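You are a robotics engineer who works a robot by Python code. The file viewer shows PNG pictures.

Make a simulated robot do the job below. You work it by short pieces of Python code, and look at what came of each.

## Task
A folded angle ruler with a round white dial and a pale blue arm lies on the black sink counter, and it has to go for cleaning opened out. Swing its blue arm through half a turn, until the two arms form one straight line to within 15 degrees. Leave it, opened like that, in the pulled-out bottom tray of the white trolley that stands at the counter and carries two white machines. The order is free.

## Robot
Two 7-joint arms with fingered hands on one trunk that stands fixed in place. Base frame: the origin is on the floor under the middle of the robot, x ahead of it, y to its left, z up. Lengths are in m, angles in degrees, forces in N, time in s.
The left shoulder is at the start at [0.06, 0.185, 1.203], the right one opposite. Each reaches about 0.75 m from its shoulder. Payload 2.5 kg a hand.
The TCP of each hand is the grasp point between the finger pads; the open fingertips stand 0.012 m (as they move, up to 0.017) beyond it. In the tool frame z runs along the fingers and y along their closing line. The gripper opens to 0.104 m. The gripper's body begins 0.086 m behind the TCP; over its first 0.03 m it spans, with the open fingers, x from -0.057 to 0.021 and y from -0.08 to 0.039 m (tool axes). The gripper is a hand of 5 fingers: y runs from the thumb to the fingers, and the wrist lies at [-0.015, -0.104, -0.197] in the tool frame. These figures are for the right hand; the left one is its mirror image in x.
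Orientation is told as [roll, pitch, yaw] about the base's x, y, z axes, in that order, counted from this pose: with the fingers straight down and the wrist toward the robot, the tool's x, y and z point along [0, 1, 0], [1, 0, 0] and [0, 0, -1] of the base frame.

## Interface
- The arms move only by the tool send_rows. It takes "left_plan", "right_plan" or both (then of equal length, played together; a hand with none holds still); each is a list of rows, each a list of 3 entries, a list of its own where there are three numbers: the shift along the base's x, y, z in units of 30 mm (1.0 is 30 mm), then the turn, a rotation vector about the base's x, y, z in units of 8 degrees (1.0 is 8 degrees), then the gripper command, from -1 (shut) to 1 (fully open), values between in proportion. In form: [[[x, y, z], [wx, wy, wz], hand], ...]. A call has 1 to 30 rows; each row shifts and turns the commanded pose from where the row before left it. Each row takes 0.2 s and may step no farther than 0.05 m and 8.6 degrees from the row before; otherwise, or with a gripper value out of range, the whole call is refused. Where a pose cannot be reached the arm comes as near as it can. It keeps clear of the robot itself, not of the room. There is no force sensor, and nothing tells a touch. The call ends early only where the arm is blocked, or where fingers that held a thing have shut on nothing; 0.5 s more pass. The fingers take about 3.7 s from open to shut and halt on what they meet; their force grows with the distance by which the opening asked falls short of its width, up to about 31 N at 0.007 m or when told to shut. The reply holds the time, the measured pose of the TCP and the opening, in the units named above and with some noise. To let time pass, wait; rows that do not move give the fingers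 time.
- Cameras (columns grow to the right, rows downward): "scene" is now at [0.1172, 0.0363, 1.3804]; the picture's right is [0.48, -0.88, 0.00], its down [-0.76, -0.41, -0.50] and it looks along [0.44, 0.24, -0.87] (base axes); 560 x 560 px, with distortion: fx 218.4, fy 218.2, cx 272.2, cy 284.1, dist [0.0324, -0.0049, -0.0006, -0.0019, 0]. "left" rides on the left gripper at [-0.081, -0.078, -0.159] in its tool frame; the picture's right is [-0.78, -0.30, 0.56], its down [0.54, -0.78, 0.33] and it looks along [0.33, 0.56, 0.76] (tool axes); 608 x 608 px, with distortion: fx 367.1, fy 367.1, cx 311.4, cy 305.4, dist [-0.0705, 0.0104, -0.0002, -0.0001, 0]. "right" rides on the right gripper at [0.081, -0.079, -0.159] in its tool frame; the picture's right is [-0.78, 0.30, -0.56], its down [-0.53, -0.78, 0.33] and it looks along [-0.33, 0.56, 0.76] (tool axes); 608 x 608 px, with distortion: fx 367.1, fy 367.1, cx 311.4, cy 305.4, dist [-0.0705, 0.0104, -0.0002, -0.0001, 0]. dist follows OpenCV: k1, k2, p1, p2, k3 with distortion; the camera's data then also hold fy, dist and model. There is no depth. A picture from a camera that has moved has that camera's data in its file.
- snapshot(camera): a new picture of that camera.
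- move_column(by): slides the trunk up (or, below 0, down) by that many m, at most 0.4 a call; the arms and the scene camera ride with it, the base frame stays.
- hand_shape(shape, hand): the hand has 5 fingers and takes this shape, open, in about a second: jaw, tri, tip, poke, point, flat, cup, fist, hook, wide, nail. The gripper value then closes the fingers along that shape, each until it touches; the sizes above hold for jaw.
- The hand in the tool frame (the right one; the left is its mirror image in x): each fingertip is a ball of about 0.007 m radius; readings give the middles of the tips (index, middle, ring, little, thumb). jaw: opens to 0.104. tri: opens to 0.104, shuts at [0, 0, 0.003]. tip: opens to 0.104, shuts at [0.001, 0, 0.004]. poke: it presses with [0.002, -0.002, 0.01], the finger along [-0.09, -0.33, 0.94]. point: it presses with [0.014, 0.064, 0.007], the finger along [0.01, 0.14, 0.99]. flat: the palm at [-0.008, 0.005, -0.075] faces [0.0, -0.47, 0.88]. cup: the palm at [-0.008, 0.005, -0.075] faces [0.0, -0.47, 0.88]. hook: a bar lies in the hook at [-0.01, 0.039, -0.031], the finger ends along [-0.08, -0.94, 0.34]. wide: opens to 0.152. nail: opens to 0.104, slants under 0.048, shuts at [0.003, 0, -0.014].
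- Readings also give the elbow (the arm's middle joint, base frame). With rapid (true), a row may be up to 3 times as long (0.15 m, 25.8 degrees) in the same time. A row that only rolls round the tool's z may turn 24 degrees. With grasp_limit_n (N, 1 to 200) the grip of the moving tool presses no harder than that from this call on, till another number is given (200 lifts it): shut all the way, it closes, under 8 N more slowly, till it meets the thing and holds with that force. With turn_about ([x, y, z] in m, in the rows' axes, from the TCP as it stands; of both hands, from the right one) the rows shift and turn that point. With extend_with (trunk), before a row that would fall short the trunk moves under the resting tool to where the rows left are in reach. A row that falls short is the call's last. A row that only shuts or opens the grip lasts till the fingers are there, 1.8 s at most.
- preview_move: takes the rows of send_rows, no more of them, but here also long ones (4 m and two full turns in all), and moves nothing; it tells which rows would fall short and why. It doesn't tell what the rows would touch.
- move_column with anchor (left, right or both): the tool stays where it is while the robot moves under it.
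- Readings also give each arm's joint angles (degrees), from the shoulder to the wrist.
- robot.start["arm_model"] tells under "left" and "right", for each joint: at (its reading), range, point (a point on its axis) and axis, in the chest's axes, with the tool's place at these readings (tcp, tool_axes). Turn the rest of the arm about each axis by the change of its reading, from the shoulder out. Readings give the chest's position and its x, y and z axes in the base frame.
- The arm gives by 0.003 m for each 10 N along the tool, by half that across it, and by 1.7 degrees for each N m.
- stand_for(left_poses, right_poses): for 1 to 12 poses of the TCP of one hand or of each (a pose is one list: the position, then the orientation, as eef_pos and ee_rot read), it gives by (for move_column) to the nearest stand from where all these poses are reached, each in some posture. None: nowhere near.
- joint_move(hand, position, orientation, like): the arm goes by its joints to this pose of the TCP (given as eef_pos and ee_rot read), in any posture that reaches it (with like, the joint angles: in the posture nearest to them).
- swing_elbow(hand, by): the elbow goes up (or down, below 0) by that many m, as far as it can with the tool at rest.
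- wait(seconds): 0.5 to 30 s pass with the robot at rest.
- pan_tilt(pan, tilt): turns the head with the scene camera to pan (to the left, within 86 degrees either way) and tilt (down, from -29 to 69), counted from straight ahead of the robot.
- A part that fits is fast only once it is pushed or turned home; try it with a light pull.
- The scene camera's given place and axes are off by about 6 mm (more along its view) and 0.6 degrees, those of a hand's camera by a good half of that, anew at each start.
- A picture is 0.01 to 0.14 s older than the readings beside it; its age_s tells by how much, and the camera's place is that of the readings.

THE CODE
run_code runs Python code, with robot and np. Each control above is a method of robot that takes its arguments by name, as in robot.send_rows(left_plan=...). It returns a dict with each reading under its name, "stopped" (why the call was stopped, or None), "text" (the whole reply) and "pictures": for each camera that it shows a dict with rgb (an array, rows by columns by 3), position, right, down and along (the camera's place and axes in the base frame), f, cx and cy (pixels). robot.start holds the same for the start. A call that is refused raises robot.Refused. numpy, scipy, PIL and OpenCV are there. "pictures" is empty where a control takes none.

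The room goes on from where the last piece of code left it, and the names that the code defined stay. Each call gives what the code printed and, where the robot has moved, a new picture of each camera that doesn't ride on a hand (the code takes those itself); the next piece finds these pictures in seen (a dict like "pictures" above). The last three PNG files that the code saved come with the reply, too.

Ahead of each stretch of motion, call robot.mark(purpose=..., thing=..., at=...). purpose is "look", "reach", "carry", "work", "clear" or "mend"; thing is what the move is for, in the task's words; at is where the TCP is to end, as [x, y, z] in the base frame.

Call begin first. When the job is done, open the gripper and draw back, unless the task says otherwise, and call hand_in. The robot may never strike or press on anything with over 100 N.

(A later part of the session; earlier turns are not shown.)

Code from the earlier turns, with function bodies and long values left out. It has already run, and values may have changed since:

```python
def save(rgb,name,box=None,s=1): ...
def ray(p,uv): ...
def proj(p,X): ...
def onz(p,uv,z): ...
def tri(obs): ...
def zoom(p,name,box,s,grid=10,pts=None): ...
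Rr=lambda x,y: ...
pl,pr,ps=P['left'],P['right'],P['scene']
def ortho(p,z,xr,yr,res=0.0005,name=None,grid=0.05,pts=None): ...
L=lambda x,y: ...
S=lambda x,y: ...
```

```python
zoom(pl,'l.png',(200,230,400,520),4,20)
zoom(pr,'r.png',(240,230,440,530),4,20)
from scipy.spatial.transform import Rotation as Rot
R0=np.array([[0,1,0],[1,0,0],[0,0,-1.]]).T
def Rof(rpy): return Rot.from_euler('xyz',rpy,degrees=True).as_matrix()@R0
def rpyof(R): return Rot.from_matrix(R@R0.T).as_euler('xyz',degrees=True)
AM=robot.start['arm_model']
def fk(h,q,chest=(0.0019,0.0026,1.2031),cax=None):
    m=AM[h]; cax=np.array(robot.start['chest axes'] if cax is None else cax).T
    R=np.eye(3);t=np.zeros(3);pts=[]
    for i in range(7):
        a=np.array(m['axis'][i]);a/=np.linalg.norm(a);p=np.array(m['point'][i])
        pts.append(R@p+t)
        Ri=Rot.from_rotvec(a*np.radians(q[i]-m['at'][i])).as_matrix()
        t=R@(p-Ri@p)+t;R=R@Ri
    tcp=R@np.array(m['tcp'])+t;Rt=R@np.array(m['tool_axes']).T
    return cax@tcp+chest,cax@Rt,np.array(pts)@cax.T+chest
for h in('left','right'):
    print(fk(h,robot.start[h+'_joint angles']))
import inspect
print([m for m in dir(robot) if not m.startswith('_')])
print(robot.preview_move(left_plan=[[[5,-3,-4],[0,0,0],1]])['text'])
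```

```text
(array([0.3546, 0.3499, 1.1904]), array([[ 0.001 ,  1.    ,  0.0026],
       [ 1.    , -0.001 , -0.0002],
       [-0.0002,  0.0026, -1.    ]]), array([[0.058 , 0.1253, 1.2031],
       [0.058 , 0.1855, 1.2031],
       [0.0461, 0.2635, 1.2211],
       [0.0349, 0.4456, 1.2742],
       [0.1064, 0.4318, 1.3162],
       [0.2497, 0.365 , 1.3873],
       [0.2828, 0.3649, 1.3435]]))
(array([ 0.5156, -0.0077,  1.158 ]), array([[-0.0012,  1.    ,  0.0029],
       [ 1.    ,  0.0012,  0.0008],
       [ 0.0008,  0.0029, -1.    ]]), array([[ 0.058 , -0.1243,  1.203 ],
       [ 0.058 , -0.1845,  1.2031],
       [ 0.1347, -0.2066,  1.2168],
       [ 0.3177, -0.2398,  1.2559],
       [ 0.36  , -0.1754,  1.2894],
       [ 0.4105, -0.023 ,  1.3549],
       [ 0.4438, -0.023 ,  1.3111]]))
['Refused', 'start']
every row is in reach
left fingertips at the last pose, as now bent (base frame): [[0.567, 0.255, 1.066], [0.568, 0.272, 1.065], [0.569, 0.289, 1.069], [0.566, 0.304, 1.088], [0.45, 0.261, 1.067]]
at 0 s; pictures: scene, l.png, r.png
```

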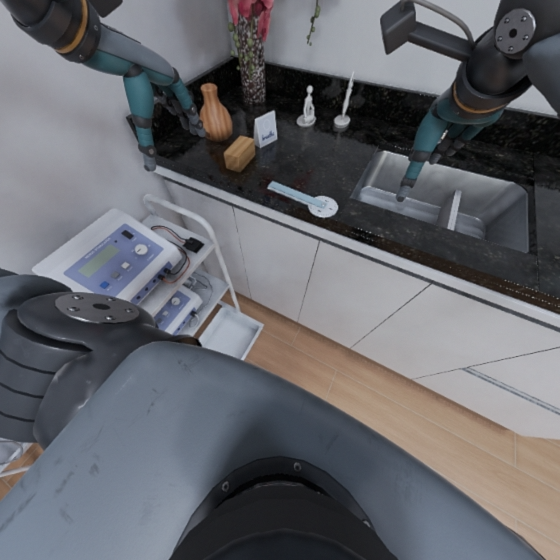

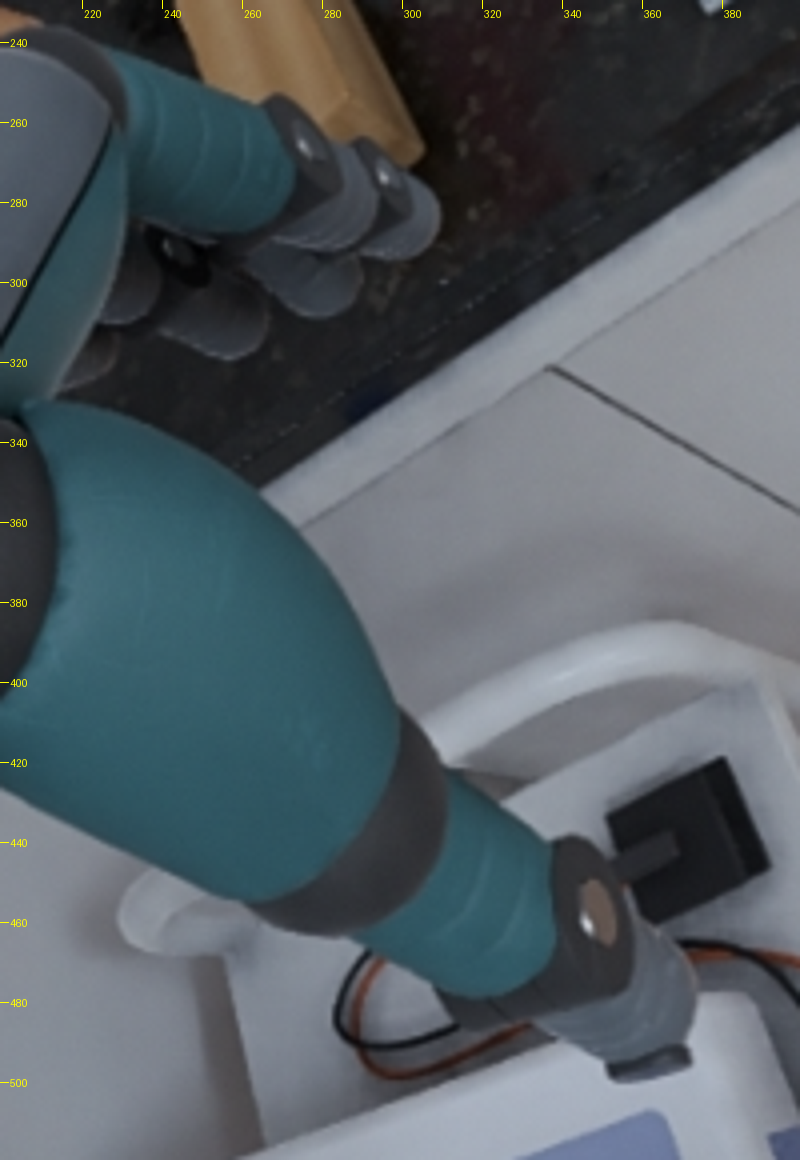

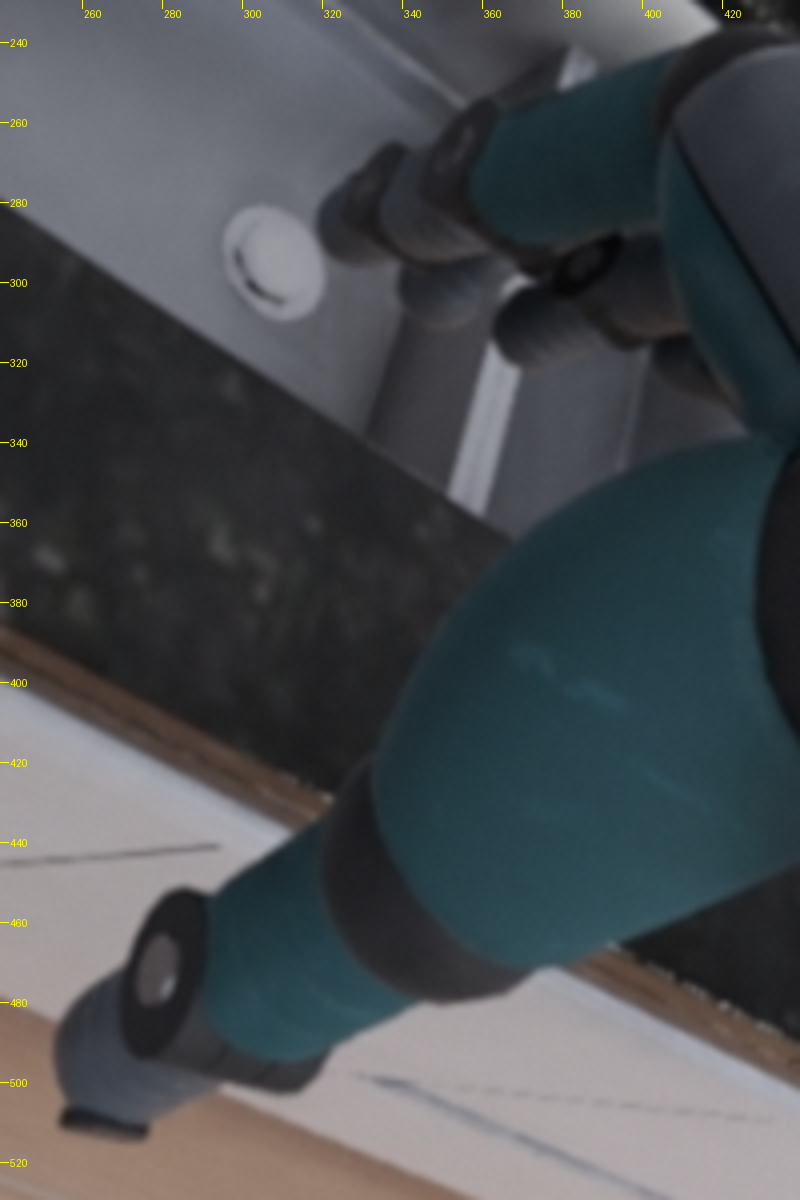

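```python
from scipy.spatial.transform import Slerp
from scipy.spatial import cKDTree
from scipy.optimize import least_squares
piv=np.array([0.595,0.1428]); az0=86.4
def u(az): a=np.radians(az); return np.array([np.cos(a),np.sin(a)])
def boxpts(lo,hi,st=0.008):
    g=[np.linspace(l,h,max(2,int((h-l)/st)+1)) for l,h in zip(lo,hi)]
    return np.stack(np.meshgrid(*g),-1).reshape(-1,3)
def sph(c,r,n=150):
    i=np.arange(n)+.5;ph=np.arccos(1-2*i/n);th=np.pi*(1+5**.5)*i
    return np.array(c)+r*np.stack([np.cos(th)*np.sin(ph),np.sin(th)*np.sin(ph),np.cos(ph)],1)
def handpts(h):
    ps_=[boxpts([-0.058,-0.055,-0.116],[0.023,0.041,-0.015]),boxpts([-0.057,-0.08,-0.116],[0.021,0.039,-0.086]),sph([0.002,0,0.003],0.008,30)]
    w=np.array([-0.015,-0.104,-0.197]);a=np.array([0,0.606,0.795])
    for s in(0,0.03,0.06,0.09): ps_.append(sph(w+a*s,0.042))
    c=np.array([0.081,-0.079,-0.159])-0.012*np.array([-0.33,0.56,0.76]); ps_.append(sph(c,0.033))
    Q=np.vstack(ps_)
    if h=='left': Q=Q*[-1,1,1]
    return Q
HP={h:handpts(h) for h in('left','right')}
def gap(pL,RL,pR,RR):
    return cKDTree(HP['left']@RL.T+pL).query(HP['right']@RR.T+pR)[0].min()
pR=np.r_[piv+0.027*u(az0+225),0.985]
for yr,tr in((55,-20),(65,-20),(65,-25),(75,-25)):
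    RR=Rof([0,tr,yr]); w=pR+RR@[-0.015,-0.104,-0.197]
    print('R',yr,tr,'reach',np.linalg.norm(w-[0.063,-0.1845,1.203]).round(3))
    for yl,tl in((-30,-10),(-45,-15),(-60,-15)):
        print('   L',yl,tl,[(r,th,round(gap(np.r_[piv+r*u(az0+th),0.988],Rof([0,tl,yl]),pR,RR),3)) for r in(0.10,0.13) for th in(0,90,105,115)])
pL=np.r_[piv+0.06*u(az0),0.982];RL=Rof([0,0,-3.6])
for th in(90,100,110):
    for yr,tr in((20,-20),(35,-20),(50,-20),(65,-20)):
        print(th,yr,tr,round(gap(pL,RL,np.r_[piv+0.152*u(az0+th-10),0.985],Rof([0,tr,yr])),3),round(gap(pL,RL,np.r_[piv+0.152*u(az0+th-10),1.005],Rof([0,tr,yr])),3))
print(robot.stand_for(left_poses=[[0.18,0.41,0.19,0,0,65]])['text'])
print(robot.stand_for(right_poses=[list(pR)+[0,-20,65]])['text'])
```

```text
R 55 -20 reach 0.5
   L -30 -10 [(0.1, 0, np.float64(0.042)), (0.1, 90, np.float64(0.038)), (0.1, 105, np.float64(0.018)), (0.1, 115, np.float64(0.007)), (0.13, 0, np.float64(0.072)), (0.13, 90, np.float64(0.031)), (0.13, 105, np.float64(0.001)), (0.13, 115, np.float64(0.001))]
   L -45 -15 [(0.1, 0, np.float64(0.038)), (0.1, 90, np.float64(0.038)), (0.1, 105, np.float64(0.015)), (0.1, 115, np.float64(0.006)), (0.13, 0, np.float64(0.068)), (0.13, 90, np.float64(0.037)), (0.13, 105, np.float64(0.005)), (0.13, 115, np.float64(0.001))]
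   L -60 -15 [(0.1, 0, np.float64(0.04)), (0.1, 90, np.float64(0.032)), (0.1, 105, np.float64(0.016)), (0.1, 115, np.float64(0.004)), (0.13, 0, np.float64(0.068)), (0.13, 90, np.float64(0.041)), (0.13, 105, np.float64(0.008)), (0.13, 115, np.float64(0.002))]
R 65 -20 reach 0.521
   L -30 -10 [(0.1, 0, np.float64(0.045)), (0.1, 90, np.float64(0.052)), (0.1, 105, np.float64(0.032)), (0.1, 115, np.float64(0.02)), (0.13, 0, np.float64(0.074)), (0.13, 90, np.float64(0.055)), (0.13, 105, np.float64(0.022)), (0.13, 115, np.float64(0.004))]
   L -45 -15 [(0.1, 0, np.float64(0.039)), (0.1, 90, np.float64(0.042)), (0.1, 105, np.float64(0.029)), (0.1, 115, np.float64(0.017)), (0.13, 0, np.float64(0.069)), (0.13, 90, np.float64(0.062)), (0.13, 105, np.float64(0.03)), (0.13, 115, np.float64(0.009))]
   L -60 -15 [(0.1, 0, np.float64(0.038)), (0.1, 90, np.float64(0.032)), (0.1, 105, np.float64(0.02)), (0.1, 115, np.float64(0.008)), (0.13, 0, np.float64(0.068)), (0.13, 90, np.float64(0.06)), (0.13, 105, np.float64(0.035)), (0.13, 115, np.float64(0.013))]
R 65 -25 reach 0.515
   L -30 -10 [(0.1, 0, np.float64(0.047)), (0.1, 90, np.float64(0.052)), (0.1, 105, np.float64(0.04)), (0.1, 115, np.float64(0.028)), (0.13, 0, np.float64(0.076)), (0.13, 90, np.float64(0.064)), (0.13, 105, np.float64(0.03)), (0.13, 115, np.float64(0.009))]
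   L -45 -15 [(0.1, 0, np.float64(0.041)), (0.1, 90, np.float64(0.042)), (0.1, 105, np.float64(0.029)), (0.1, 115, np.float64(0.017)), (0.13, 0, np.float64(0.071)), (0.13, 90, np.float64(0.069)), (0.13, 105, np.float64(0.036)), (0.13, 115, np.float64(0.014))]
   L -60 -15 [(0.1, 0, np.float64(0.04)), (0.1, 90, np.float64(0.033)), (0.1, 105, np.float64(0.02)), (0.1, 115, np.float64(0.009)), (0.13, 0, np.float64(0.07)), (0.13, 90, np.float64(0.06)), (0.13, 105, np.float64(0.039)), (0.13, 115, np.float64(0.017))]
R 75 -25 reach 0.541
   L -30 -10 [(0.1, 0, np.float64(0.051)), (0.1, 90, np.float64(0.048)), (0.1, 105, np.float64(0.038)), (0.1, 115, np.float64(0.029)), (0.13, 0, np.float64(0.08)), (0.13, 90, np.float64(0.076)), (0.13, 105, np.float64(0.054)), (0.13, 115, np.float64(0.032))]
   L -45 -15 [(0.1, 0, np.float64(0.044)), (0.1, 90, np.float64(0.038)), (0.1, 105, np.float64(0.029)), (0.1, 115, np.float64(0.02)), (0.13, 0, np.float64(0.074)), (0.13, 90, np.float64(0.067)), (0.13, 105, np.float64(0.056)), (0.13, 115, np.float64(0.04))]
   L -60 -15 [(0.1, 0, np.float64(0.042)), (0.1, 90, np.float64(0.032)), (0.1, 105, np.float64(0.023)), (0.1, 115, np.float64(0.014)), (0.13, 0, np.float64(0.072)), (0.13, 90, np.float64(0.061)), (0.13, 105, np.float64(0.05)), (0.13, 115, np.float64(0.038))]
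90 20 -20 0.027 0.015
90 35 -20 0.019 0.004
90 50 -20 0.016 0.001
90 65 -20 0.019 0.005
100 20 -20 0.034 0.024
100 35 -20 0.024 0.012
100 50 -20 0.016 0.005
100 65 -20 0.012 0.003
110 20 -20 0.041 0.032
110 35 -20 0.034 0.024
110 50 -20 0.026 0.013
110 65 -20 0.018 0.003
by: -0.5
by: None
at 0 s; pictures: scene
```

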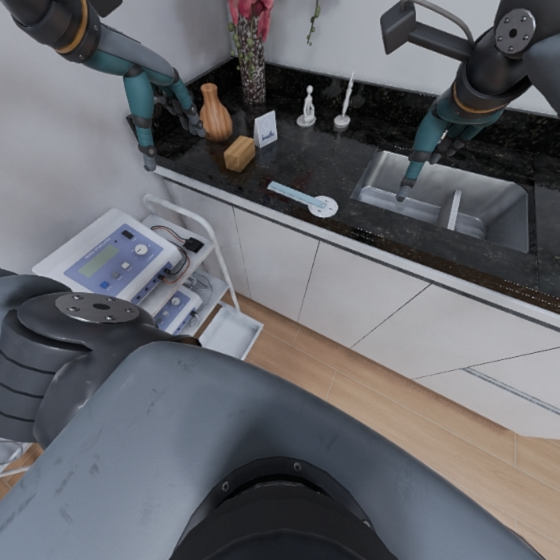

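```python
TIP={'poke':np.array([0.002,-0.002,0.01]),'point':np.array([0.014,0.064,0.007])}
c=np.r_[piv+0.027*u(az0+225),0.9755]
for sh in TIP:
    for tr in (0,-10,-20,-30):
        out=[]
        for yr in (30,40,50,55,60,65,70):
            R=Rof([0,tr,yr]);p=c-R@TIP[sh]
            w=p+R@[-0.015,-0.104,-0.197]
            r=robot.stand_for(right_poses=[list(p)+[0,tr,yr]])
            out.append((yr,float(np.linalg.norm(w-[0.063,-0.1845,1.203]).round(3)),r['by']))
        print(sh,tr,out)
for yaw in (65,90):
  for z in (0.17,0.19,0.21):
    print(yaw,z,robot.stand_for(left_poses=[[0.18,0.41,z,0,0,yaw]])['by'])
```

```text
poke 0 [(30, 0.529, None), (40, 0.534, None), (50, 0.543, None), (55, 0.549, None), (60, 0.555, None), (65, 0.562, None), (70, 0.57, None)]
poke -10 [(30, 0.496, 0.0), (40, 0.502, None), (50, 0.514, None), (55, 0.521, None), (60, 0.53, None), (65, 0.539, None), (70, 0.549, None)]
poke -20 [(30, 0.469, 0.0), (40, 0.477, 0.0), (50, 0.491, 0.0), (55, 0.5, -0.1), (60, 0.51, None), (65, 0.521, None), (70, 0.533, None)]
poke -30 [(30, 0.45, -0.1), (40, 0.459, -0.1), (50, 0.475, -0.1), (55, 0.485, -0.1), (60, 0.497, -0.1), (65, 0.51, None), (70, 0.524, None)]
point 0 [(30, 0.464, 0.0), (40, 0.475, 0.0), (50, 0.491, 0.0), (55, 0.502, None), (60, 0.513, None), (65, 0.525, None), (70, 0.538, None)]
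point -10 [(30, 0.434, 0.0), (40, 0.446, 0.0), (50, 0.466, 0.0), (55, 0.479, 0.0), (60, 0.492, 0.0), (65, 0.507, None), (70, 0.523, None)]
point -20 [(30, 0.414, 0.0), (40, 0.428, -0.1), (50, 0.451, -0.1), (55, 0.465, -0.1), (60, 0.48, -0.1), (65, 0.497, -0.1), (70, 0.515, None)]
point -30 [(30, 0.407, 0.0), (40, 0.421, 0.0), (50, 0.446, -0.1), (55, 0.461, -0.1), (60, 0.477, -0.1), (65, 0.495, -0.1), (70, 0.515, None)]
65 0.17 -0.5
65 0.19 -0.5
65 0.21 -0.4
90 0.17 -0.5
90 0.19 -0.5
90 0.21 -0.5
at 0 s; pictures: scene
```

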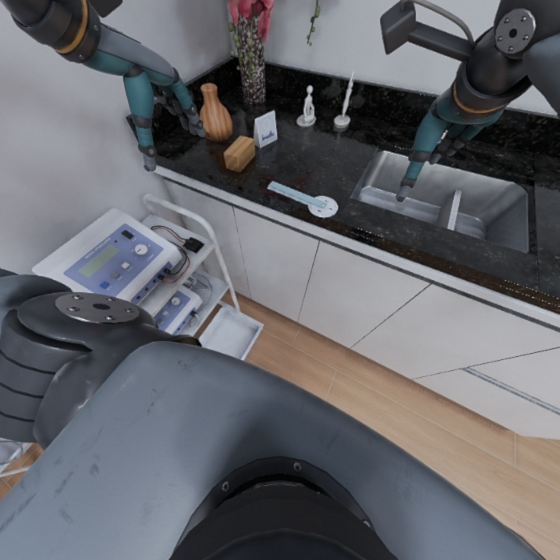

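```python
def handpts(h,shape):
    ps_=[boxpts([-0.058,-0.055,-0.116],[0.025,0.041,-0.013]),boxpts([-0.057,-0.08,-0.116],[0.021,0.039,-0.086])]
    if shape=='poke': ps_.append(sph([0.002,0,0.003],0.008,30))
    if shape=='point': ps_.append(boxpts([0.004,0.045,-0.08],[0.024,0.07,0.007]))
    if shape=='nail': ps_.append(boxpts([-0.058,-0.05,-0.08],[0.024,0.055,0.0]))
    w=np.array([-0.015,-0.104,-0.197]);a=np.array([0,0.606,0.795])
    for s in(0,0.03,0.06,0.09): ps_.append(sph(w+a*s,0.042))
    c=np.array([0.081,-0.079,-0.159])-0.012*np.array([-0.33,0.56,0.76]); ps_.append(sph(c,0.033))
    Q=np.vstack(ps_)
    return Q*[-1,1,1] if h=='left' else Q
def tipv(h,sh): return TIP[sh]*([-1,1,1] if h=='left' else 1)
def gap(sL,pL,RL,sR,pR,RR):
    return round(float(cKDTree(handpts('left',sL)@RL.T+pL).query(handpts('right',sR)@RR.T+pR)[0].min()),3)
OFF=np.array([0.0055,0.002,-0.0013])
def ik(h,p,R,q0,chest=(0.0019,0.0026,1.2031),w=0.0002):
    rg=np.array(AM[h]['range']);q0=np.clip(np.array(q0,float),rg[:,0]+2.1,rg[:,1]-2.1)
    def f(q):
        a,b,_=fk(h,q,chest)
        return np.r_[(a+OFF-p)*10,Rot.from_matrix(b@R.T).as_rotvec(),w*(q-q0)]
    s=least_squares(f,q0,bounds=(rg[:,0]+2,rg[:,1]-2))
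    return s.x,np.linalg.norm(s.fun[:6])
def follow(h,poses,q,chest=(0.0019,0.0026,1.2031),n=4):
    a,b,_=fk(h,q,chest);a=a+OFF
    for p,R in poses:
        sl=Slerp([0,1],Rot.from_matrix([b,R]))
        for s in np.linspace(0,1,n+1)[1:]:
            q,e=ik(h,a+(p-a)*s,sl(s).as_matrix(),q,chest)
        a,b=np.array(p),R
        print(h,np.round(p,3),rpyof(R).round(),'q',q.round(),'err %.3f'%e,'elbow',fk(h,q,chest)[2][3].round(3))
    return q
c=np.r_[piv+0.027*u(az0+205),0.9755]
for rr in ([0,-5,50],[0,-8,58],[0,-10,62],[10,-8,58]):
    RR=Rof(rr);pR=c-RR@tipv('right','point')
    follow('right',[(pR,RR)],robot.start['right_joint angles']); print(robot.stand_for(right_poses=[list(pR)+rr])['by'])
    for shL,ll in (('poke',[0,-15,-45]),('point',[0,0,-30]),('point',[0,0,-50])):
        RL=Rof(ll)
        print('   ',shL,ll,[(r,th,gap(shL,np.r_[piv+r*u(az0+th),0.9786]-RL@tipv('left',shL),RL,'point',pR,RR)) for r in(0.10,0.13) for th in(90,105,120,135)])
pL=np.r_[piv+0.06*u(az0),0.982];RL=Rof([0,0,-3.6])
for th in(100,110,120):
    for rr in([0,-5,20],[0,-5,35],[0,-5,50]):
        RR=Rof(rr)
        print(th,rr,[gap('nail',pL,RL,'point',np.r_[piv+0.14*u(az0+th-11),z]-RR@tipv('right','point'),RR) for z in (0.975,0.995)])
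```

```text
right [0.574 0.059 0.977] [ 0. -5. 50.] q [  93.   14. -104.   68.  -91.   36. -170.] err 0.055 elbow [ 0.325 -0.23   1.212]
0.0
    poke [0, -15, -45] [(0.1, 90, 0.054), (0.1, 105, 0.036), (0.1, 120, 0.013), (0.1, 135, 0.001), (0.13, 90, 0.063), (0.13, 105, 0.031), (0.13, 120, 0.01), (0.13, 135, 0.001)]
    point [0, 0, -30] [(0.1, 90, 0.086), (0.1, 105, 0.066), (0.1, 120, 0.045), (0.1, 135, 0.02), (0.13, 90, 0.089), (0.13, 105, 0.056), (0.13, 120, 0.029), (0.13, 135, 0.016)]
    point [0, 0, -50] [(0.1, 90, 0.086), (0.1, 105, 0.068), (0.1, 120, 0.045), (0.1, 135, 0.02), (0.13, 90, 0.094), (0.13, 105, 0.064), (0.13, 120, 0.037), (0.13, 135, 0.022)]
right [0.583 0.056 0.974] [-0. -8. 58.] q [  96.   15. -113.   72.  -90.   25. -170.] err 0.168 elbow [ 0.323 -0.237  1.224]
0.0
    poke [0, -15, -45] [(0.1, 90, 0.054), (0.1, 105, 0.036), (0.1, 120, 0.017), (0.1, 135, 0.001), (0.13, 90, 0.078), (0.13, 105, 0.055), (0.13, 120, 0.026), (0.13, 135, 0.003)]
    point [0, 0, -30] [(0.1, 90, 0.092), (0.1, 105, 0.077), (0.1, 120, 0.057), (0.1, 135, 0.033), (0.13, 90, 0.113), (0.13, 105, 0.081), (0.13, 120, 0.05), (0.13, 135, 0.027)]
    point [0, 0, -50] [(0.1, 90, 0.09), (0.1, 105, 0.075), (0.1, 120, 0.054), (0.1, 135, 0.031), (0.13, 90, 0.113), (0.13, 105, 0.083), (0.13, 120, 0.058), (0.13, 135, 0.035)]
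right [0.587 0.054 0.971] [  0. -10.  62.] q [  98.   15. -118.   73.  -90.   18. -170.] err 0.222 elbow [ 0.322 -0.239  1.23 ]
0.0
    poke [0, -15, -45] [(0.1, 90, 0.055), (0.1, 105, 0.036), (0.1, 120, 0.018), (0.1, 135, 0.001), (0.13, 90, 0.078), (0.13, 105, 0.06), (0.13, 120, 0.034), (0.13, 135, 0.005)]
    point [0, 0, -30] [(0.1, 90, 0.095), (0.1, 105, 0.08), (0.1, 120, 0.061), (0.1, 135, 0.038), (0.13, 90, 0.122), (0.13, 105, 0.093), (0.13, 120, 0.063), (0.13, 135, 0.037)]
    point [0, 0, -50] [(0.1, 90, 0.092), (0.1, 105, 0.077), (0.1, 120, 0.058), (0.1, 135, 0.036), (0.13, 90, 0.119), (0.13, 105, 0.093), (0.13, 120, 0.067), (0.13, 135, 0.045)]
right [0.584 0.055 0.971] [10. -8. 58.] q [  91.   17. -104.   70.  -90.   29. -170.] err 0.280 elbow [ 0.322 -0.246  1.201]
None
    poke [0, -15, -45] [(0.1, 90, 0.059), (0.1, 105, 0.042), (0.1, 120, 0.022), (0.1, 135, 0.002), (0.13, 90, 0.083), (0.13, 105, 0.063), (0.13, 120, 0.037), (0.13, 135, 0.009)]
    point [0, 0, -30] [(0.1, 90, 0.094), (0.1, 105, 0.081), (0.1, 120, 0.06), (0.1, 135, 0.037), (0.13, 90, 0.122), (0.13, 105, 0.102), (0.13, 120, 0.073), (0.13, 135, 0.045)]
    point [0, 0, -50] [(0.1, 90, 0.091), (0.1, 105, 0.078), (0.1, 120, 0.058), (0.1, 135, 0.034), (0.13, 90, 0.119), (0.13, 105, 0.1), (0.13, 120, 0.074), (0.13, 135, 0.043)]
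100 [0, -5, 20] [0.058, 0.048]
100 [0, -5, 35] [0.048, 0.036]
100 [0, -5, 50] [0.037, 0.023]
110 [0, -5, 20] [0.064, 0.052]
110 [0, -5, 35] [0.058, 0.048]
110 [0, -5, 50] [0.05, 0.038]
120 [0, -5, 20] [0.068, 0.053]
120 [0, -5, 35] [0.067, 0.052]
120 [0, -5, 50] [0.063, 0.05]
at 0 s; pictures: scene
```

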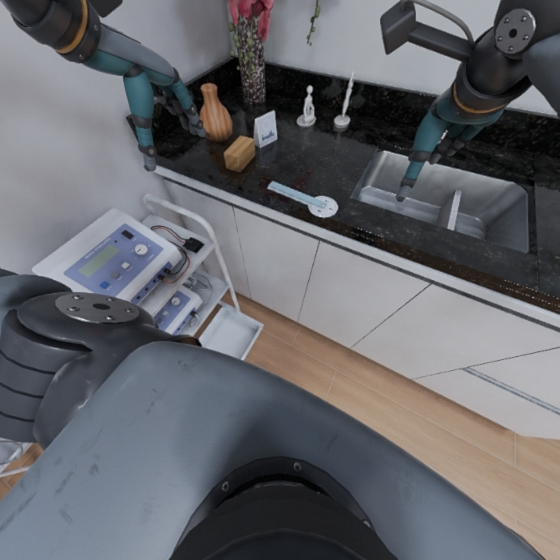

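```python
cR=np.r_[piv+0.027*u(az0+212),0.9755]; RRh=Rof([0,-5,43])
cL=np.r_[piv+0.105*u(az0),0.9786]; RLh=Rof([0,-3,-22])
robot.mark(purpose='reach',thing='angle ruler (dial and blue arm)',at=list(cR-RRh@tipv('right','point')))
r=robot.hand_shape(shape='point',hand='right')
r=robot.hand_shape(shape='point',hand='left')
print(r['text'])
last=r
for c in('left','right'):
    save(robot.snapshot(camera=c)['pictures'][c]['rgb'],c[0]+'.png',None,1.5)
```

```text
t: 3.2
left_eef_pos: [0.3603, 0.3512, 1.1883]
left_ee_rot: [-0.2, 0.1, 0.0]
left_finger_gap: 0.0001
left_shape: point
left_fingertips: [[-0.014, 0.0646, -0.0012], [0.0105, -0.0087, -0.0515], [0.0251, -0.0085, -0.0593], [0.0385, -0.0105, -0.062], [-0.0182, 0.0336, -0.0272]]
left_joint angles: [33.5, 105.5, -0.4, 113.7, 102.7, -80.2, 23.0]
left_elbow: [0.0354, 0.4459, 1.276]
right_eef_pos: [0.5207, -0.0053, 1.1573]
right_ee_rot: [-0.1, 0.1, 0.0]
right_finger_gap: 0.0
right_shape: point
right_fingertips: [[0.0136, 0.0621, 0.0], [-0.0106, -0.0069, -0.0575], [-0.0244, -0.0086, -0.0628], [-0.0368, -0.0091, -0.066], [0.0184, 0.0302, -0.0269]]
right_joint angles: [100.1, 15.8, -71.2, 84.1, -117.1, 97.1, -117.8]
right_elbow: [0.3174, -0.2411, 1.2555]
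trunk travel left (down, up): [-0.758, 0.092]
chest position: [0.0018, 0.0026, 1.2031]
chest axes: [[1.0, 0.0, -0.0032], [0.0, 1.0, -0.0018], [0.0032, 0.0018, 1.0]]
head pan, tilt: [28.4, 59.7]
at 3 s; pictures: scene, l.png, r.png
```

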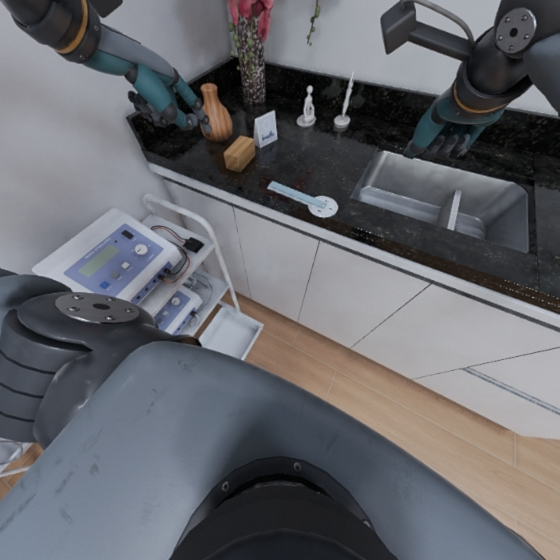

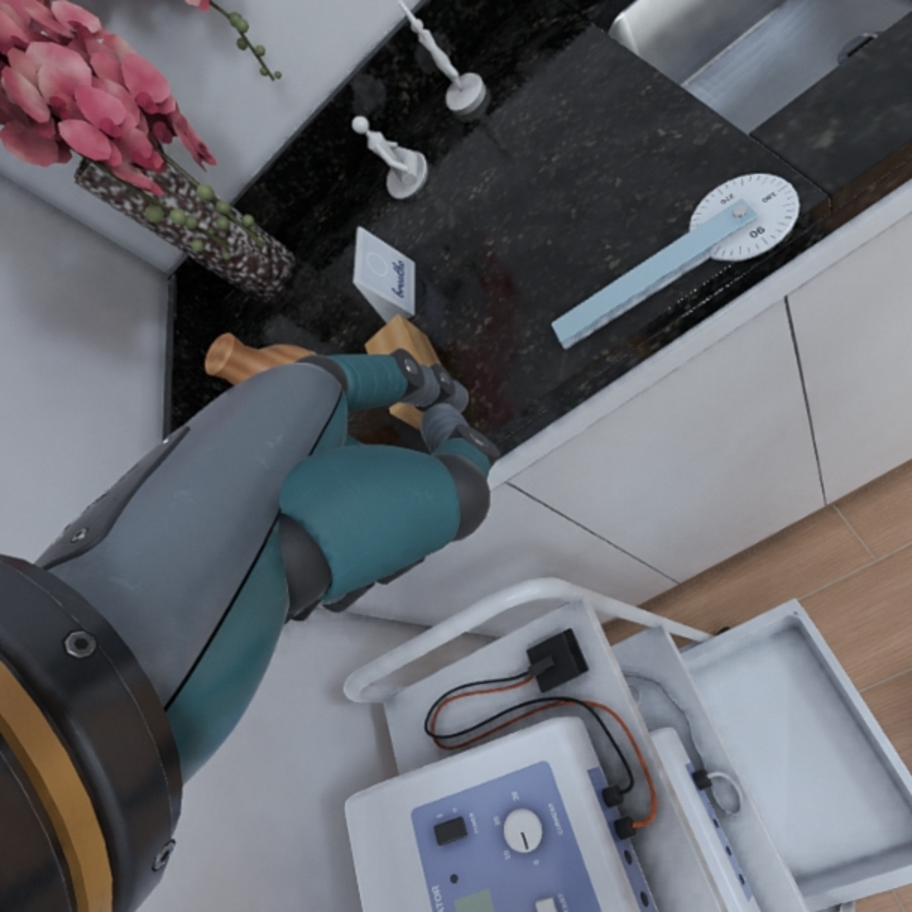

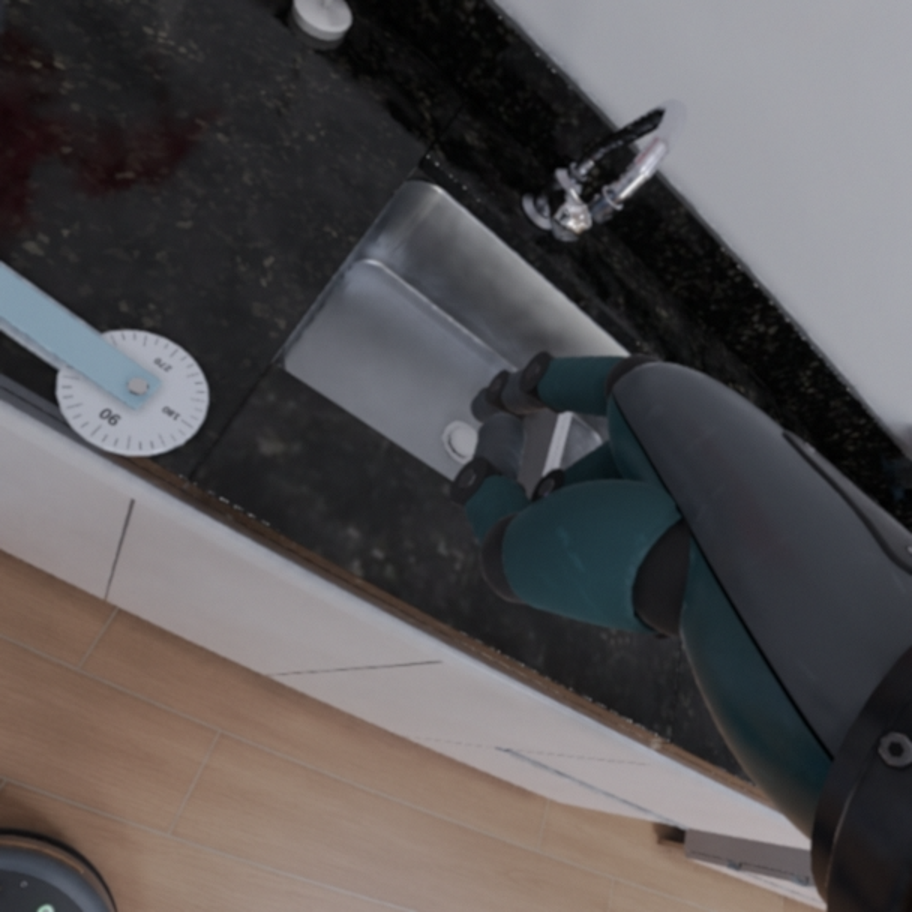

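```python
H=('left','right')
def meas(r,h): return np.array(r[h+'_eef_pos']),Rof(r[h+'_ee_rot'])
CMD={h:meas(last,h) for h in H}; G={'left':1.0,'right':1.0}
def tips(r,h):
    p,R=meas(r,h); return np.array(r[h+'_fingertips'])@R.T+p
def ease(n):
    s=np.arange(1,n+1)/n; return 0.35*s+0.65*(0.5-0.5*np.cos(np.pi*s))
def bez(h,ctrl,R1,n,start=None,rfrac=1.0):
    p0,Ra=start or CMD[h]; pts=np.array([p0]+[np.array(c,float) for c in ctrl]); sl=Slerp([0,1],Rot.from_matrix([Ra,R1]));out=[]
    for s in ease(n):
        q=pts.copy()
        while len(q)>1: q=q[:-1]*(1-s)+q[1:]*s
        out.append((q[0],sl(min(1,s/rfrac)).as_matrix()))
    return out
def rows(h,poses,g=None):
    p,R=CMD[h];out=[]
    for i,(p1,R1) in enumerate(poses):
        gi=G[h] if g is None else (g[i] if hasattr(g,'__len__') else g)
        out.append([((p1-p)/0.03).tolist(),(np.degrees(Rot.from_matrix(R1@R.T).as_rotvec())/8).tolist(),float(gi)]);p,R=p1,R1
    return out
def show(r,hs=H):
    print('t',r['t'],'stopped',r['stopped'],'chest',r['chest position'])
    for h in hs:
        p,R=meas(r,h)
        print(h,p,r[h+'_ee_rot'],'err mm',((p-CMD[h][0])*1000).round(1),'deg',np.degrees(Rot.from_matrix(R@CMD[h][1].T).as_rotvec()).round(1),'gap',r[h+'_finger_gap'],'\n   q',r[h+'_joint angles'],'elbow',r[h+'_elbow'],'\n   index',tips(r,h)[0],r[h+'_fingertips'][0],'thumb',tips(r,h)[4],r[h+'_fingertips'][4])
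def go(left=None,right=None,gl=None,gr=None,preview=False,**kw):
    global last
    a={}
    if left: a['left_plan']=rows('left',left,gl)
    if right: a['right_plan']=rows('right',right,gr)
    t=robot.preview_move(**a)['text']
    if preview or not t.startswith('every row is in reach'):
        print('PREVIEW:',t); return None
    r=robot.send_rows(**a,**kw); last=r
    for h,ps_ in(('left',left),('right',right)):
        if ps_:
            CMD[h]=ps_[-1] if not r['stopped'] else meas(r,h); G[h]=a[h+'_plan'][-1][2]
    show(r,[h for h,x in(('left',left),('right',right)) if x])
    if r['stopped']: print(r['text'])
    return r
def snap(c): return robot.snapshot(camera=c)['pictures'][c]
TC={h:np.array(last[h+'_fingertips'][0]) for h in H}
def tcp_for(h,c,R): return np.array(c)+[0,0,0.007]-R@TC[h]
up=np.array([0,0,1.])
pR1=tcp_for('right',cR+0.02*up,RRh); pL1=tcp_for('left',cL+0.02*up,RLh)
n=13
PL=bez('left',[pL1+0.09*up,pL1],RLh,n); PR=bez('right',[pR1+0.08*up,pR1],RRh,n)
print([gap('point',*a,'point',*b) for a,b in zip(PL,PR)])
robot.mark(purpose='reach',thing='angle ruler (dial and blue arm)',at=list(pL1))
r=go(PL,PR)
if r:
    P1={c:snap(c) for c in H}
    for c in H: save(P1[c]['rgb'],c[0]+'.png',None,1.6)
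```

```text
[0.171, 0.155, 0.136, 0.117, 0.101, 0.09, 0.084, 0.084, 0.088, 0.095, 0.103, 0.106, 0.104]
t 6.9 stopped None chest [0.0052, 0.001, 1.2035]
left [0.5475 0.2844 1.0004] [0.1, -2.9, -21.9] err mm [ 0.4 -0.3 -0.6] deg [0.1 0.1 0.1] gap 0.0959 
   q [-56.4, 125.6, 37.1, 86.0, 116.3, -28.3, -6.5] elbow [0.2083, 0.3976, 1.2848] 
   index [0.5994 0.2482 1.0031] [-0.0142, 0.0617, 0.0004] thumb [0.5679 0.2564 1.0283] [-0.0183, 0.0307, -0.0264]
right [0.5713 0.0648 0.9967] [0.1, -5.0, 43.1] err mm [-0.6 -2.1 -0.4] deg [0.1 0.1 0.1] gap 0.0 
   q [79.6, 12.9, -76.2, 69.1, -112.7, 55.4, -166.6] elbow [0.3239, -0.2258, 1.1597] 
   index [0.6072 0.117  1.0021] [0.0136, 0.0621, 0.0] thumb [0.579  0.0972 1.0262] [0.0184, 0.0302, -0.0269]
at 7 s; pictures: scene, l.png, r.png
```

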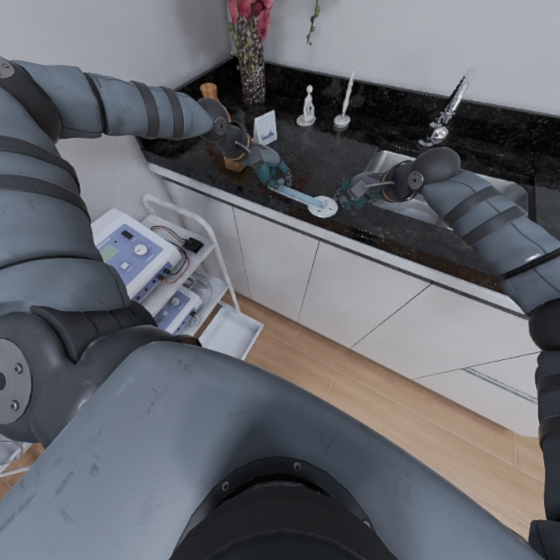

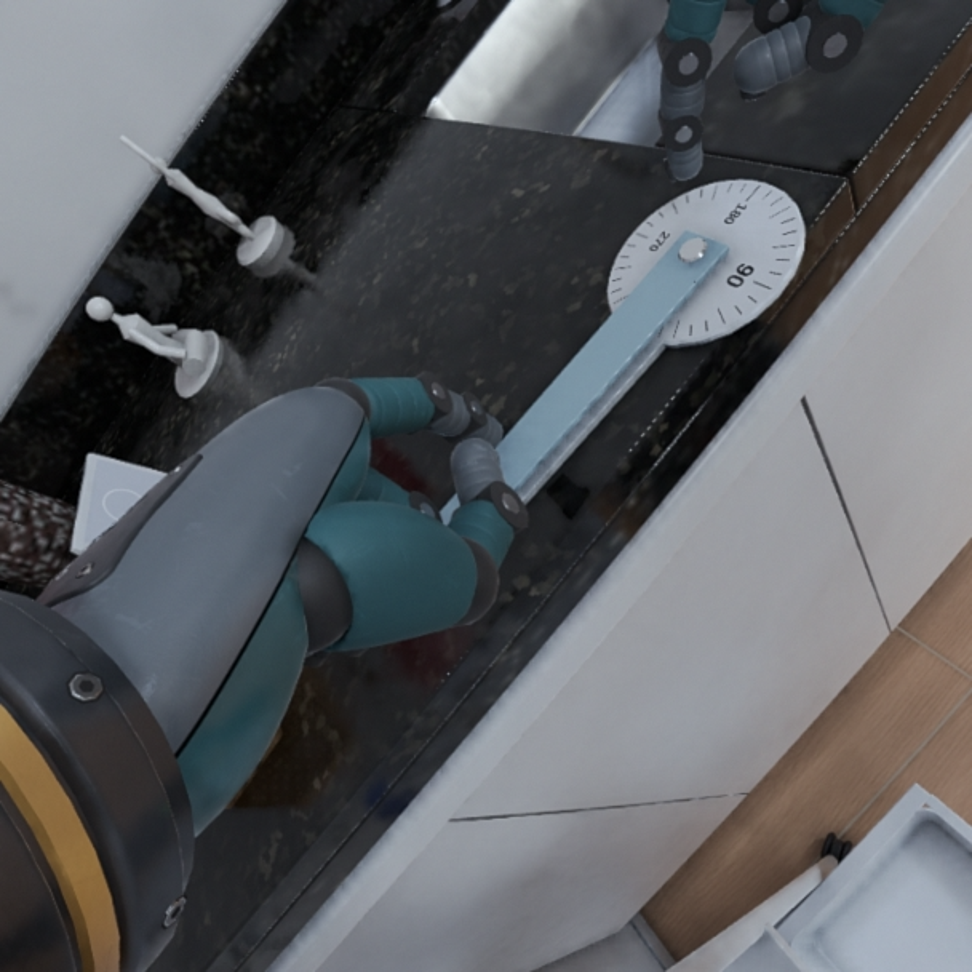

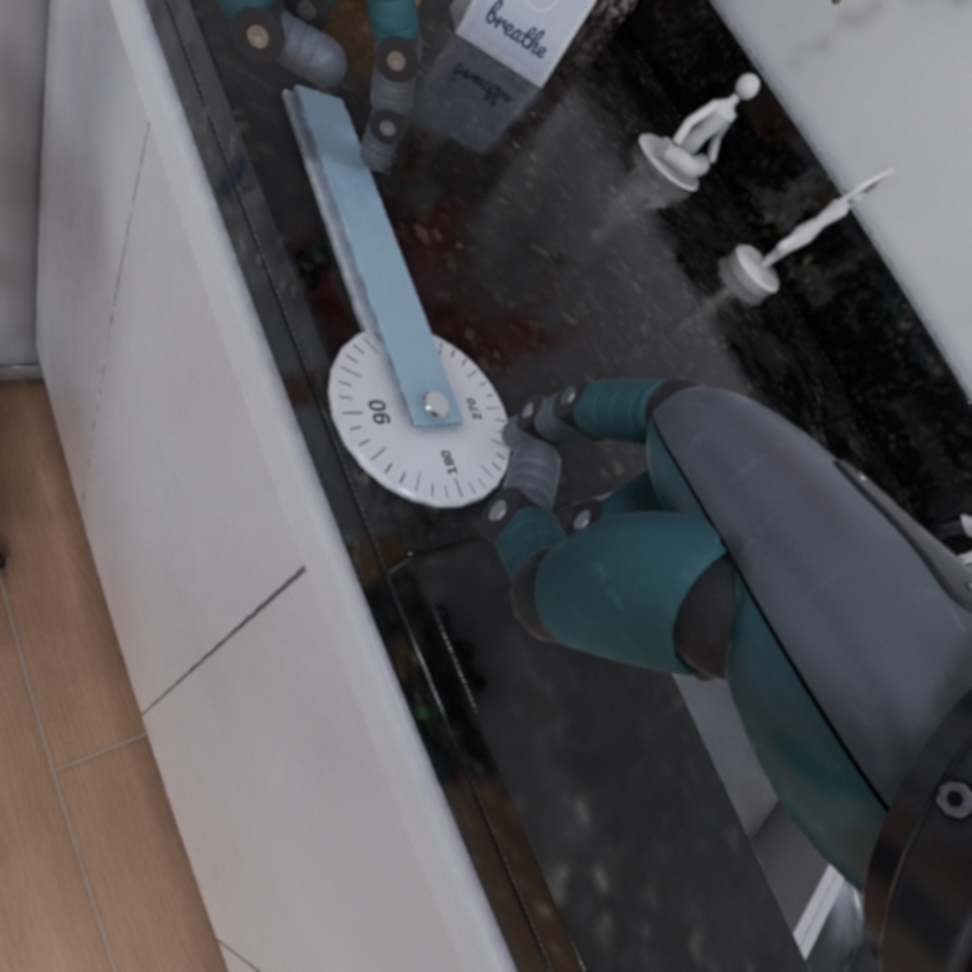

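```python
r1=last
zoom(P1['left'],'l.png',(365,60,515,230),6.5,10,pts=proj(P1['left'],[tips(r1,'right')[0],tips(r1,'right')[4],[0.5948,0.1434,0.9818]]))
zoom(P1['right'],'r.png',(190,190,340,325),7,10,pts=proj(P1['right'],[tips(r1,'right')[0],[0.5948,0.1434,0.9818]]))
zoom(P1['right'],'r2.png',(150,0,280,130),7,10,pts=proj(P1['right'],[tips(r1,'left')[0],tips(r1,'left')[4]]))
```

```text
at 7 s; pictures: l.png, r.png, r2.png
```

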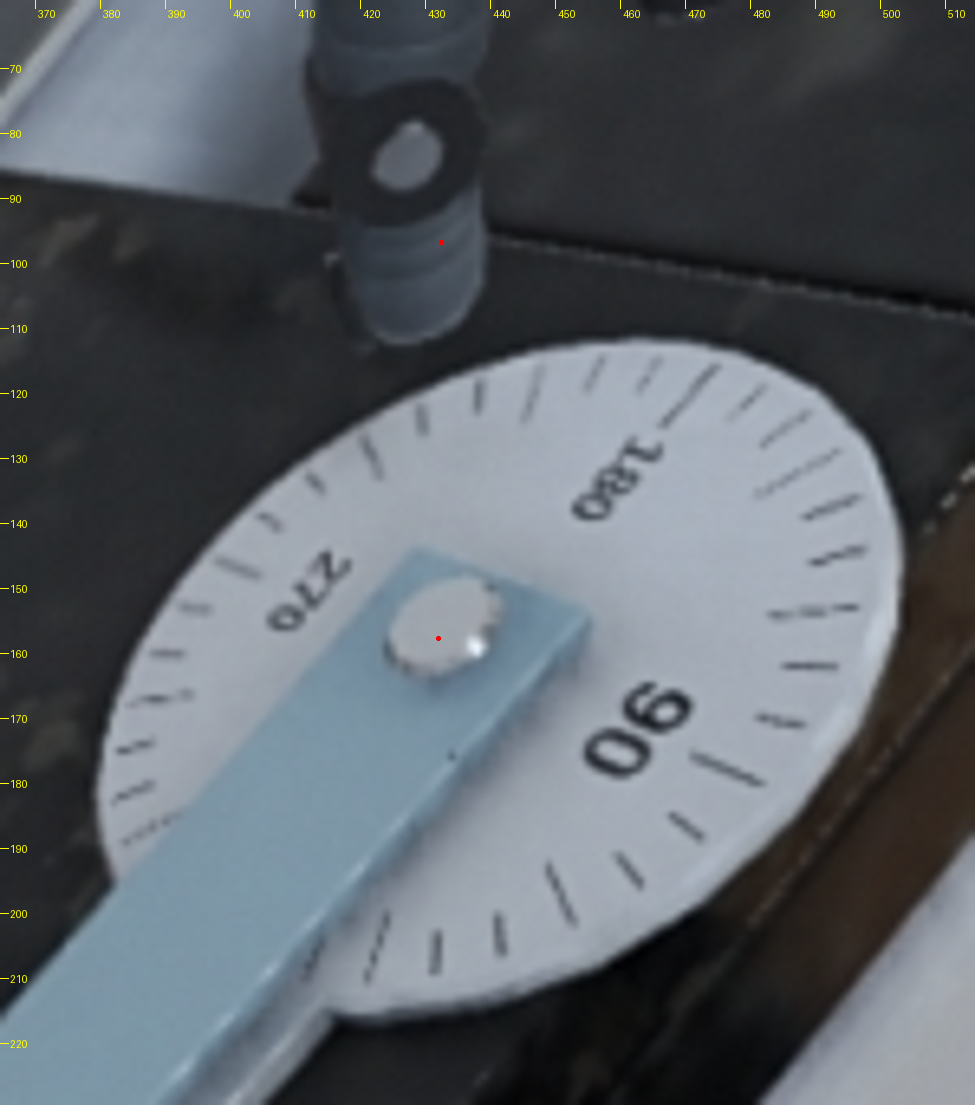

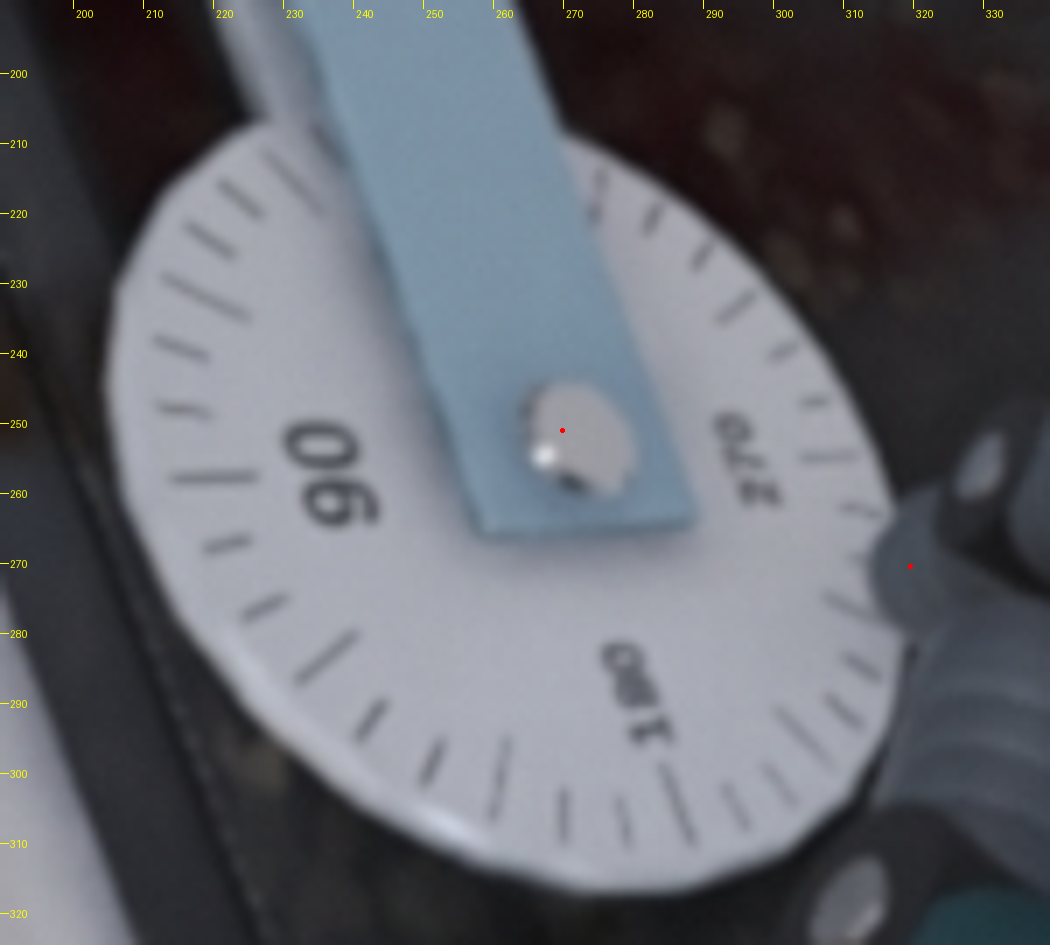

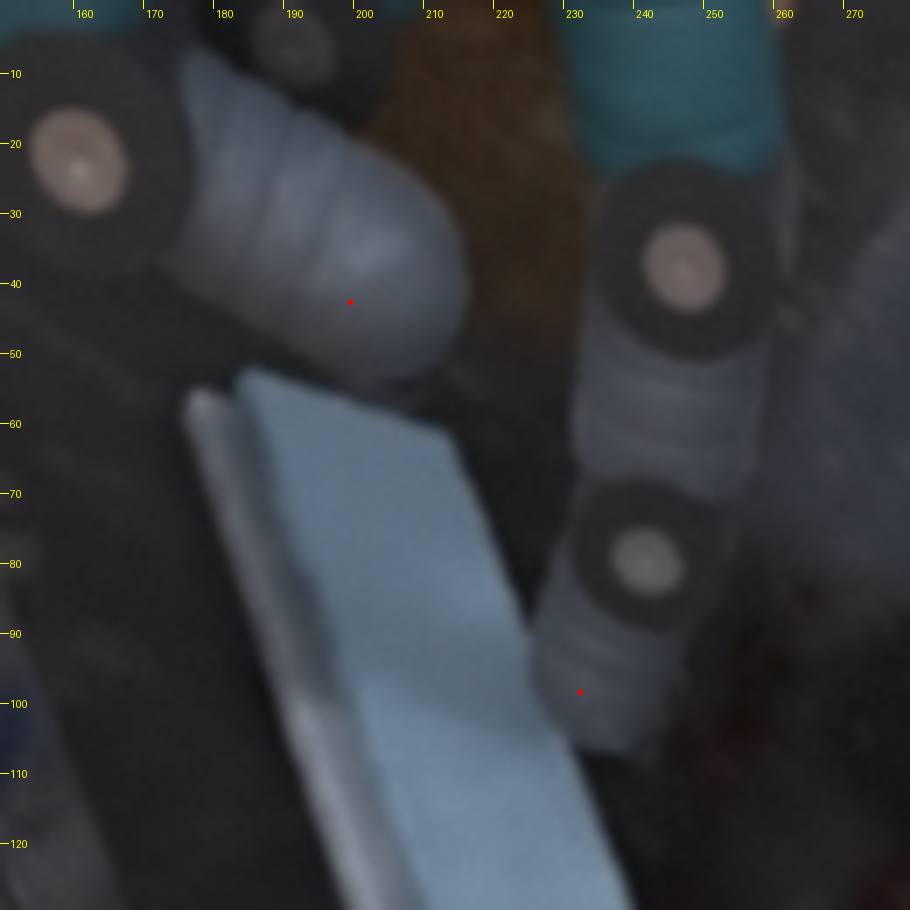

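```python
def Z(x0,y0,s): return lambda x,y:(x0+x/s-.5,y0+y/s-.5)
L0,R0_,S0=Z(355,100,6),Z(0,165,7),Z(258,170,12)
L1,R1,R1b=Z(365,60,6.5),Z(190,190,7),Z(150,0,7)
Lt,St,F=Z(340,370,4),Z(130,180,5.5),Z(0,0,1.6)
V={'l0':('left',pl),'r0':('right',pr),'s0':('scene',ps),'l1':('left',P1['left']),'r1':('right',P1['right'])}
OBS={
'rivet':{'l0':L0(832,243),'r0':R0_(643,650),'s0':S0(785,415),'l1':L1(444,622),'r1':R1(583,436)},
'90':{'l0':L0(900,331),'r0':R0_(515,797),'s0':S0(737,492),'l1':L1(637,730),'r1':R1(331,473)},
'180':{'l0':L0(947,191),'r0':R0_(800,780),'l1':L1(617,478),'r1':R1(637,694)},
'270':{'l0':L0(781,197),'r0':R0_(762,552),'l1':L1(308,591),'r1':R1(746,461)},
't90':{'l0':L0(930,365),'r0':R0_(450,858),'l1':L1(728,770),'r1':R1(213,477)},
't180':{'r0':R0_(876,826),'l1':L1(689,397),'r1':R1(679,805)},
't120':{'r0':R0_(603,914),'l1':L1(813,611),'r1':R1(327,658)},
'bc1':{'l0':L0(838,193),'r0':R0_(760,630),'l1':L1(415,546),'r1':R1(698,519)},
'bc2':{'l0':L0(903,262),'r0':R0_(637,762),'l1':L1(590,612),'r1':R1(482,527)},
'bend_far':{'l0':L0(77,697),'s0':S0(175,127),'r1':R1b(450,432)},
'bend_near':{'l0':L0(117,768),'r1':R1b(247,368)},
'wend_near':{'l0':L0(133,798),'r1':R1b(198,388)},
'fighead':{'l0':F(385,134),'l1':F(99,309),'r1':F(748,86),'s0':Z(130,50,3.5)(630,137)},
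'traycorner':{'l0':Lt(763,116),'s0':St(738,795),'l1':F(918,784)},
'midshelf':{'l0':Lt(408,188),'s0':St(543,572),'l1':F(770,926)},
'knob':{'l0':Lt(38,735),'s0':St(60,380)},
'plug':{'l0':Lt(275,643),'s0':St(203,499)},
}
CAM=['left','right','scene']
def corr(p,e):
    M=np.array([p['right'],p['down'],p['along']]).T
    M2=M@Rot.from_rotvec(e[3:]).as_matrix()
    q=dict(p);q['position']=p['position']+M@e[:3];q['right'],q['down'],q['along']=M2.T;return q
def bundle():
    global E,PT
    names=list(OBS);X0=np.array([tri([(V[v][1],uv) for v,uv in OBS[k].items()])[0] for k in names])
    def f(x):
        e=x[:18].reshape(3,6);X=x[18:].reshape(-1,3);C={v:corr(p,e[CAM.index(c)]) for v,(c,p) in V.items()};res=[]
        for k,Xk in zip(names,X):
            for v,uv in OBS[k].items(): res+=list((proj(C[v],Xk)[0]-uv)/0.7)
        sg=np.array([[.002]*3+[.004]*3]*2+[[.004,.004,.007]+[.007]*3])
        return np.r_[res,(e/sg).ravel()]
    s=least_squares(f,np.r_[np.zeros(18),X0.ravel()],x_scale=0.001,loss='soft_l1')
    E=dict(zip(CAM,s.x[:18].reshape(3,6)));PT=dict(zip(names,s.x[18:].reshape(-1,3)))
    print('rms',np.sqrt(np.mean(s.fun[:-18]**2))*0.7,E)
    for k,a in zip(names,X0): print(k,PT[k],a)
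bundle()
```

```text
rms 0.2775868724235749 {'left': array([-0.001 ,  0.0007, -0.006 ,  0.0026,  0.0016,  0.004 ]), 'right': array([-0.0013, -0.0008,  0.0028, -0.003 ,  0.001 , -0.0007]), 'scene': array([-0.0009,  0.003 , -0.0156, -0.0105, -0.0019, -0.0027])}
rivet [0.5924 0.1408 0.9852] [0.5945 0.1428 0.984 ]
90 [0.5698 0.1424 0.9799] [0.5716 0.1443 0.9793]
180 [0.5907 0.1182 0.9802] [0.5939 0.1197 0.9765]
270 [0.6149 0.1389 0.9801] [0.6178 0.1407 0.977 ]
t90 [0.5591 0.1433 0.9798] [0.5611 0.1452 0.9773]
t180 [0.5904 0.1075 0.9799] [0.5932 0.1084 0.9768]
t120 [0.5626 0.1263 0.9799] [0.5645 0.1274 0.9774]
bc1 [0.6039 0.1326 0.9828] [0.6069 0.1343 0.9797]
bc2 [0.5803 0.1343 0.983 ] [0.5829 0.1359 0.9799]
bend_far [0.6172 0.3096 0.9827] [0.6172 0.3098 0.9849]
bend_near [0.5933 0.3101 0.9831] [0.5929 0.3119 0.9838]
wend_near [0.5894 0.3109 0.9787] [0.5887 0.3128 0.979 ]
fighead [0.9836 0.3672 1.0665] [0.9885 0.3698 1.0648]
traycorner [0.4355 0.2663 0.2424] [0.4383 0.265  0.2817]
midshelf [0.4422 0.4389 0.5231] [0.4421 0.4288 0.5622]
knob [0.2713 0.5322 0.9126] [0.2769 0.5184 0.9266]
plug [0.2712 0.4798 0.8429] [0.2774 0.4689 0.8589]
at 7 s; pictures: none, as the robot has not moved
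```

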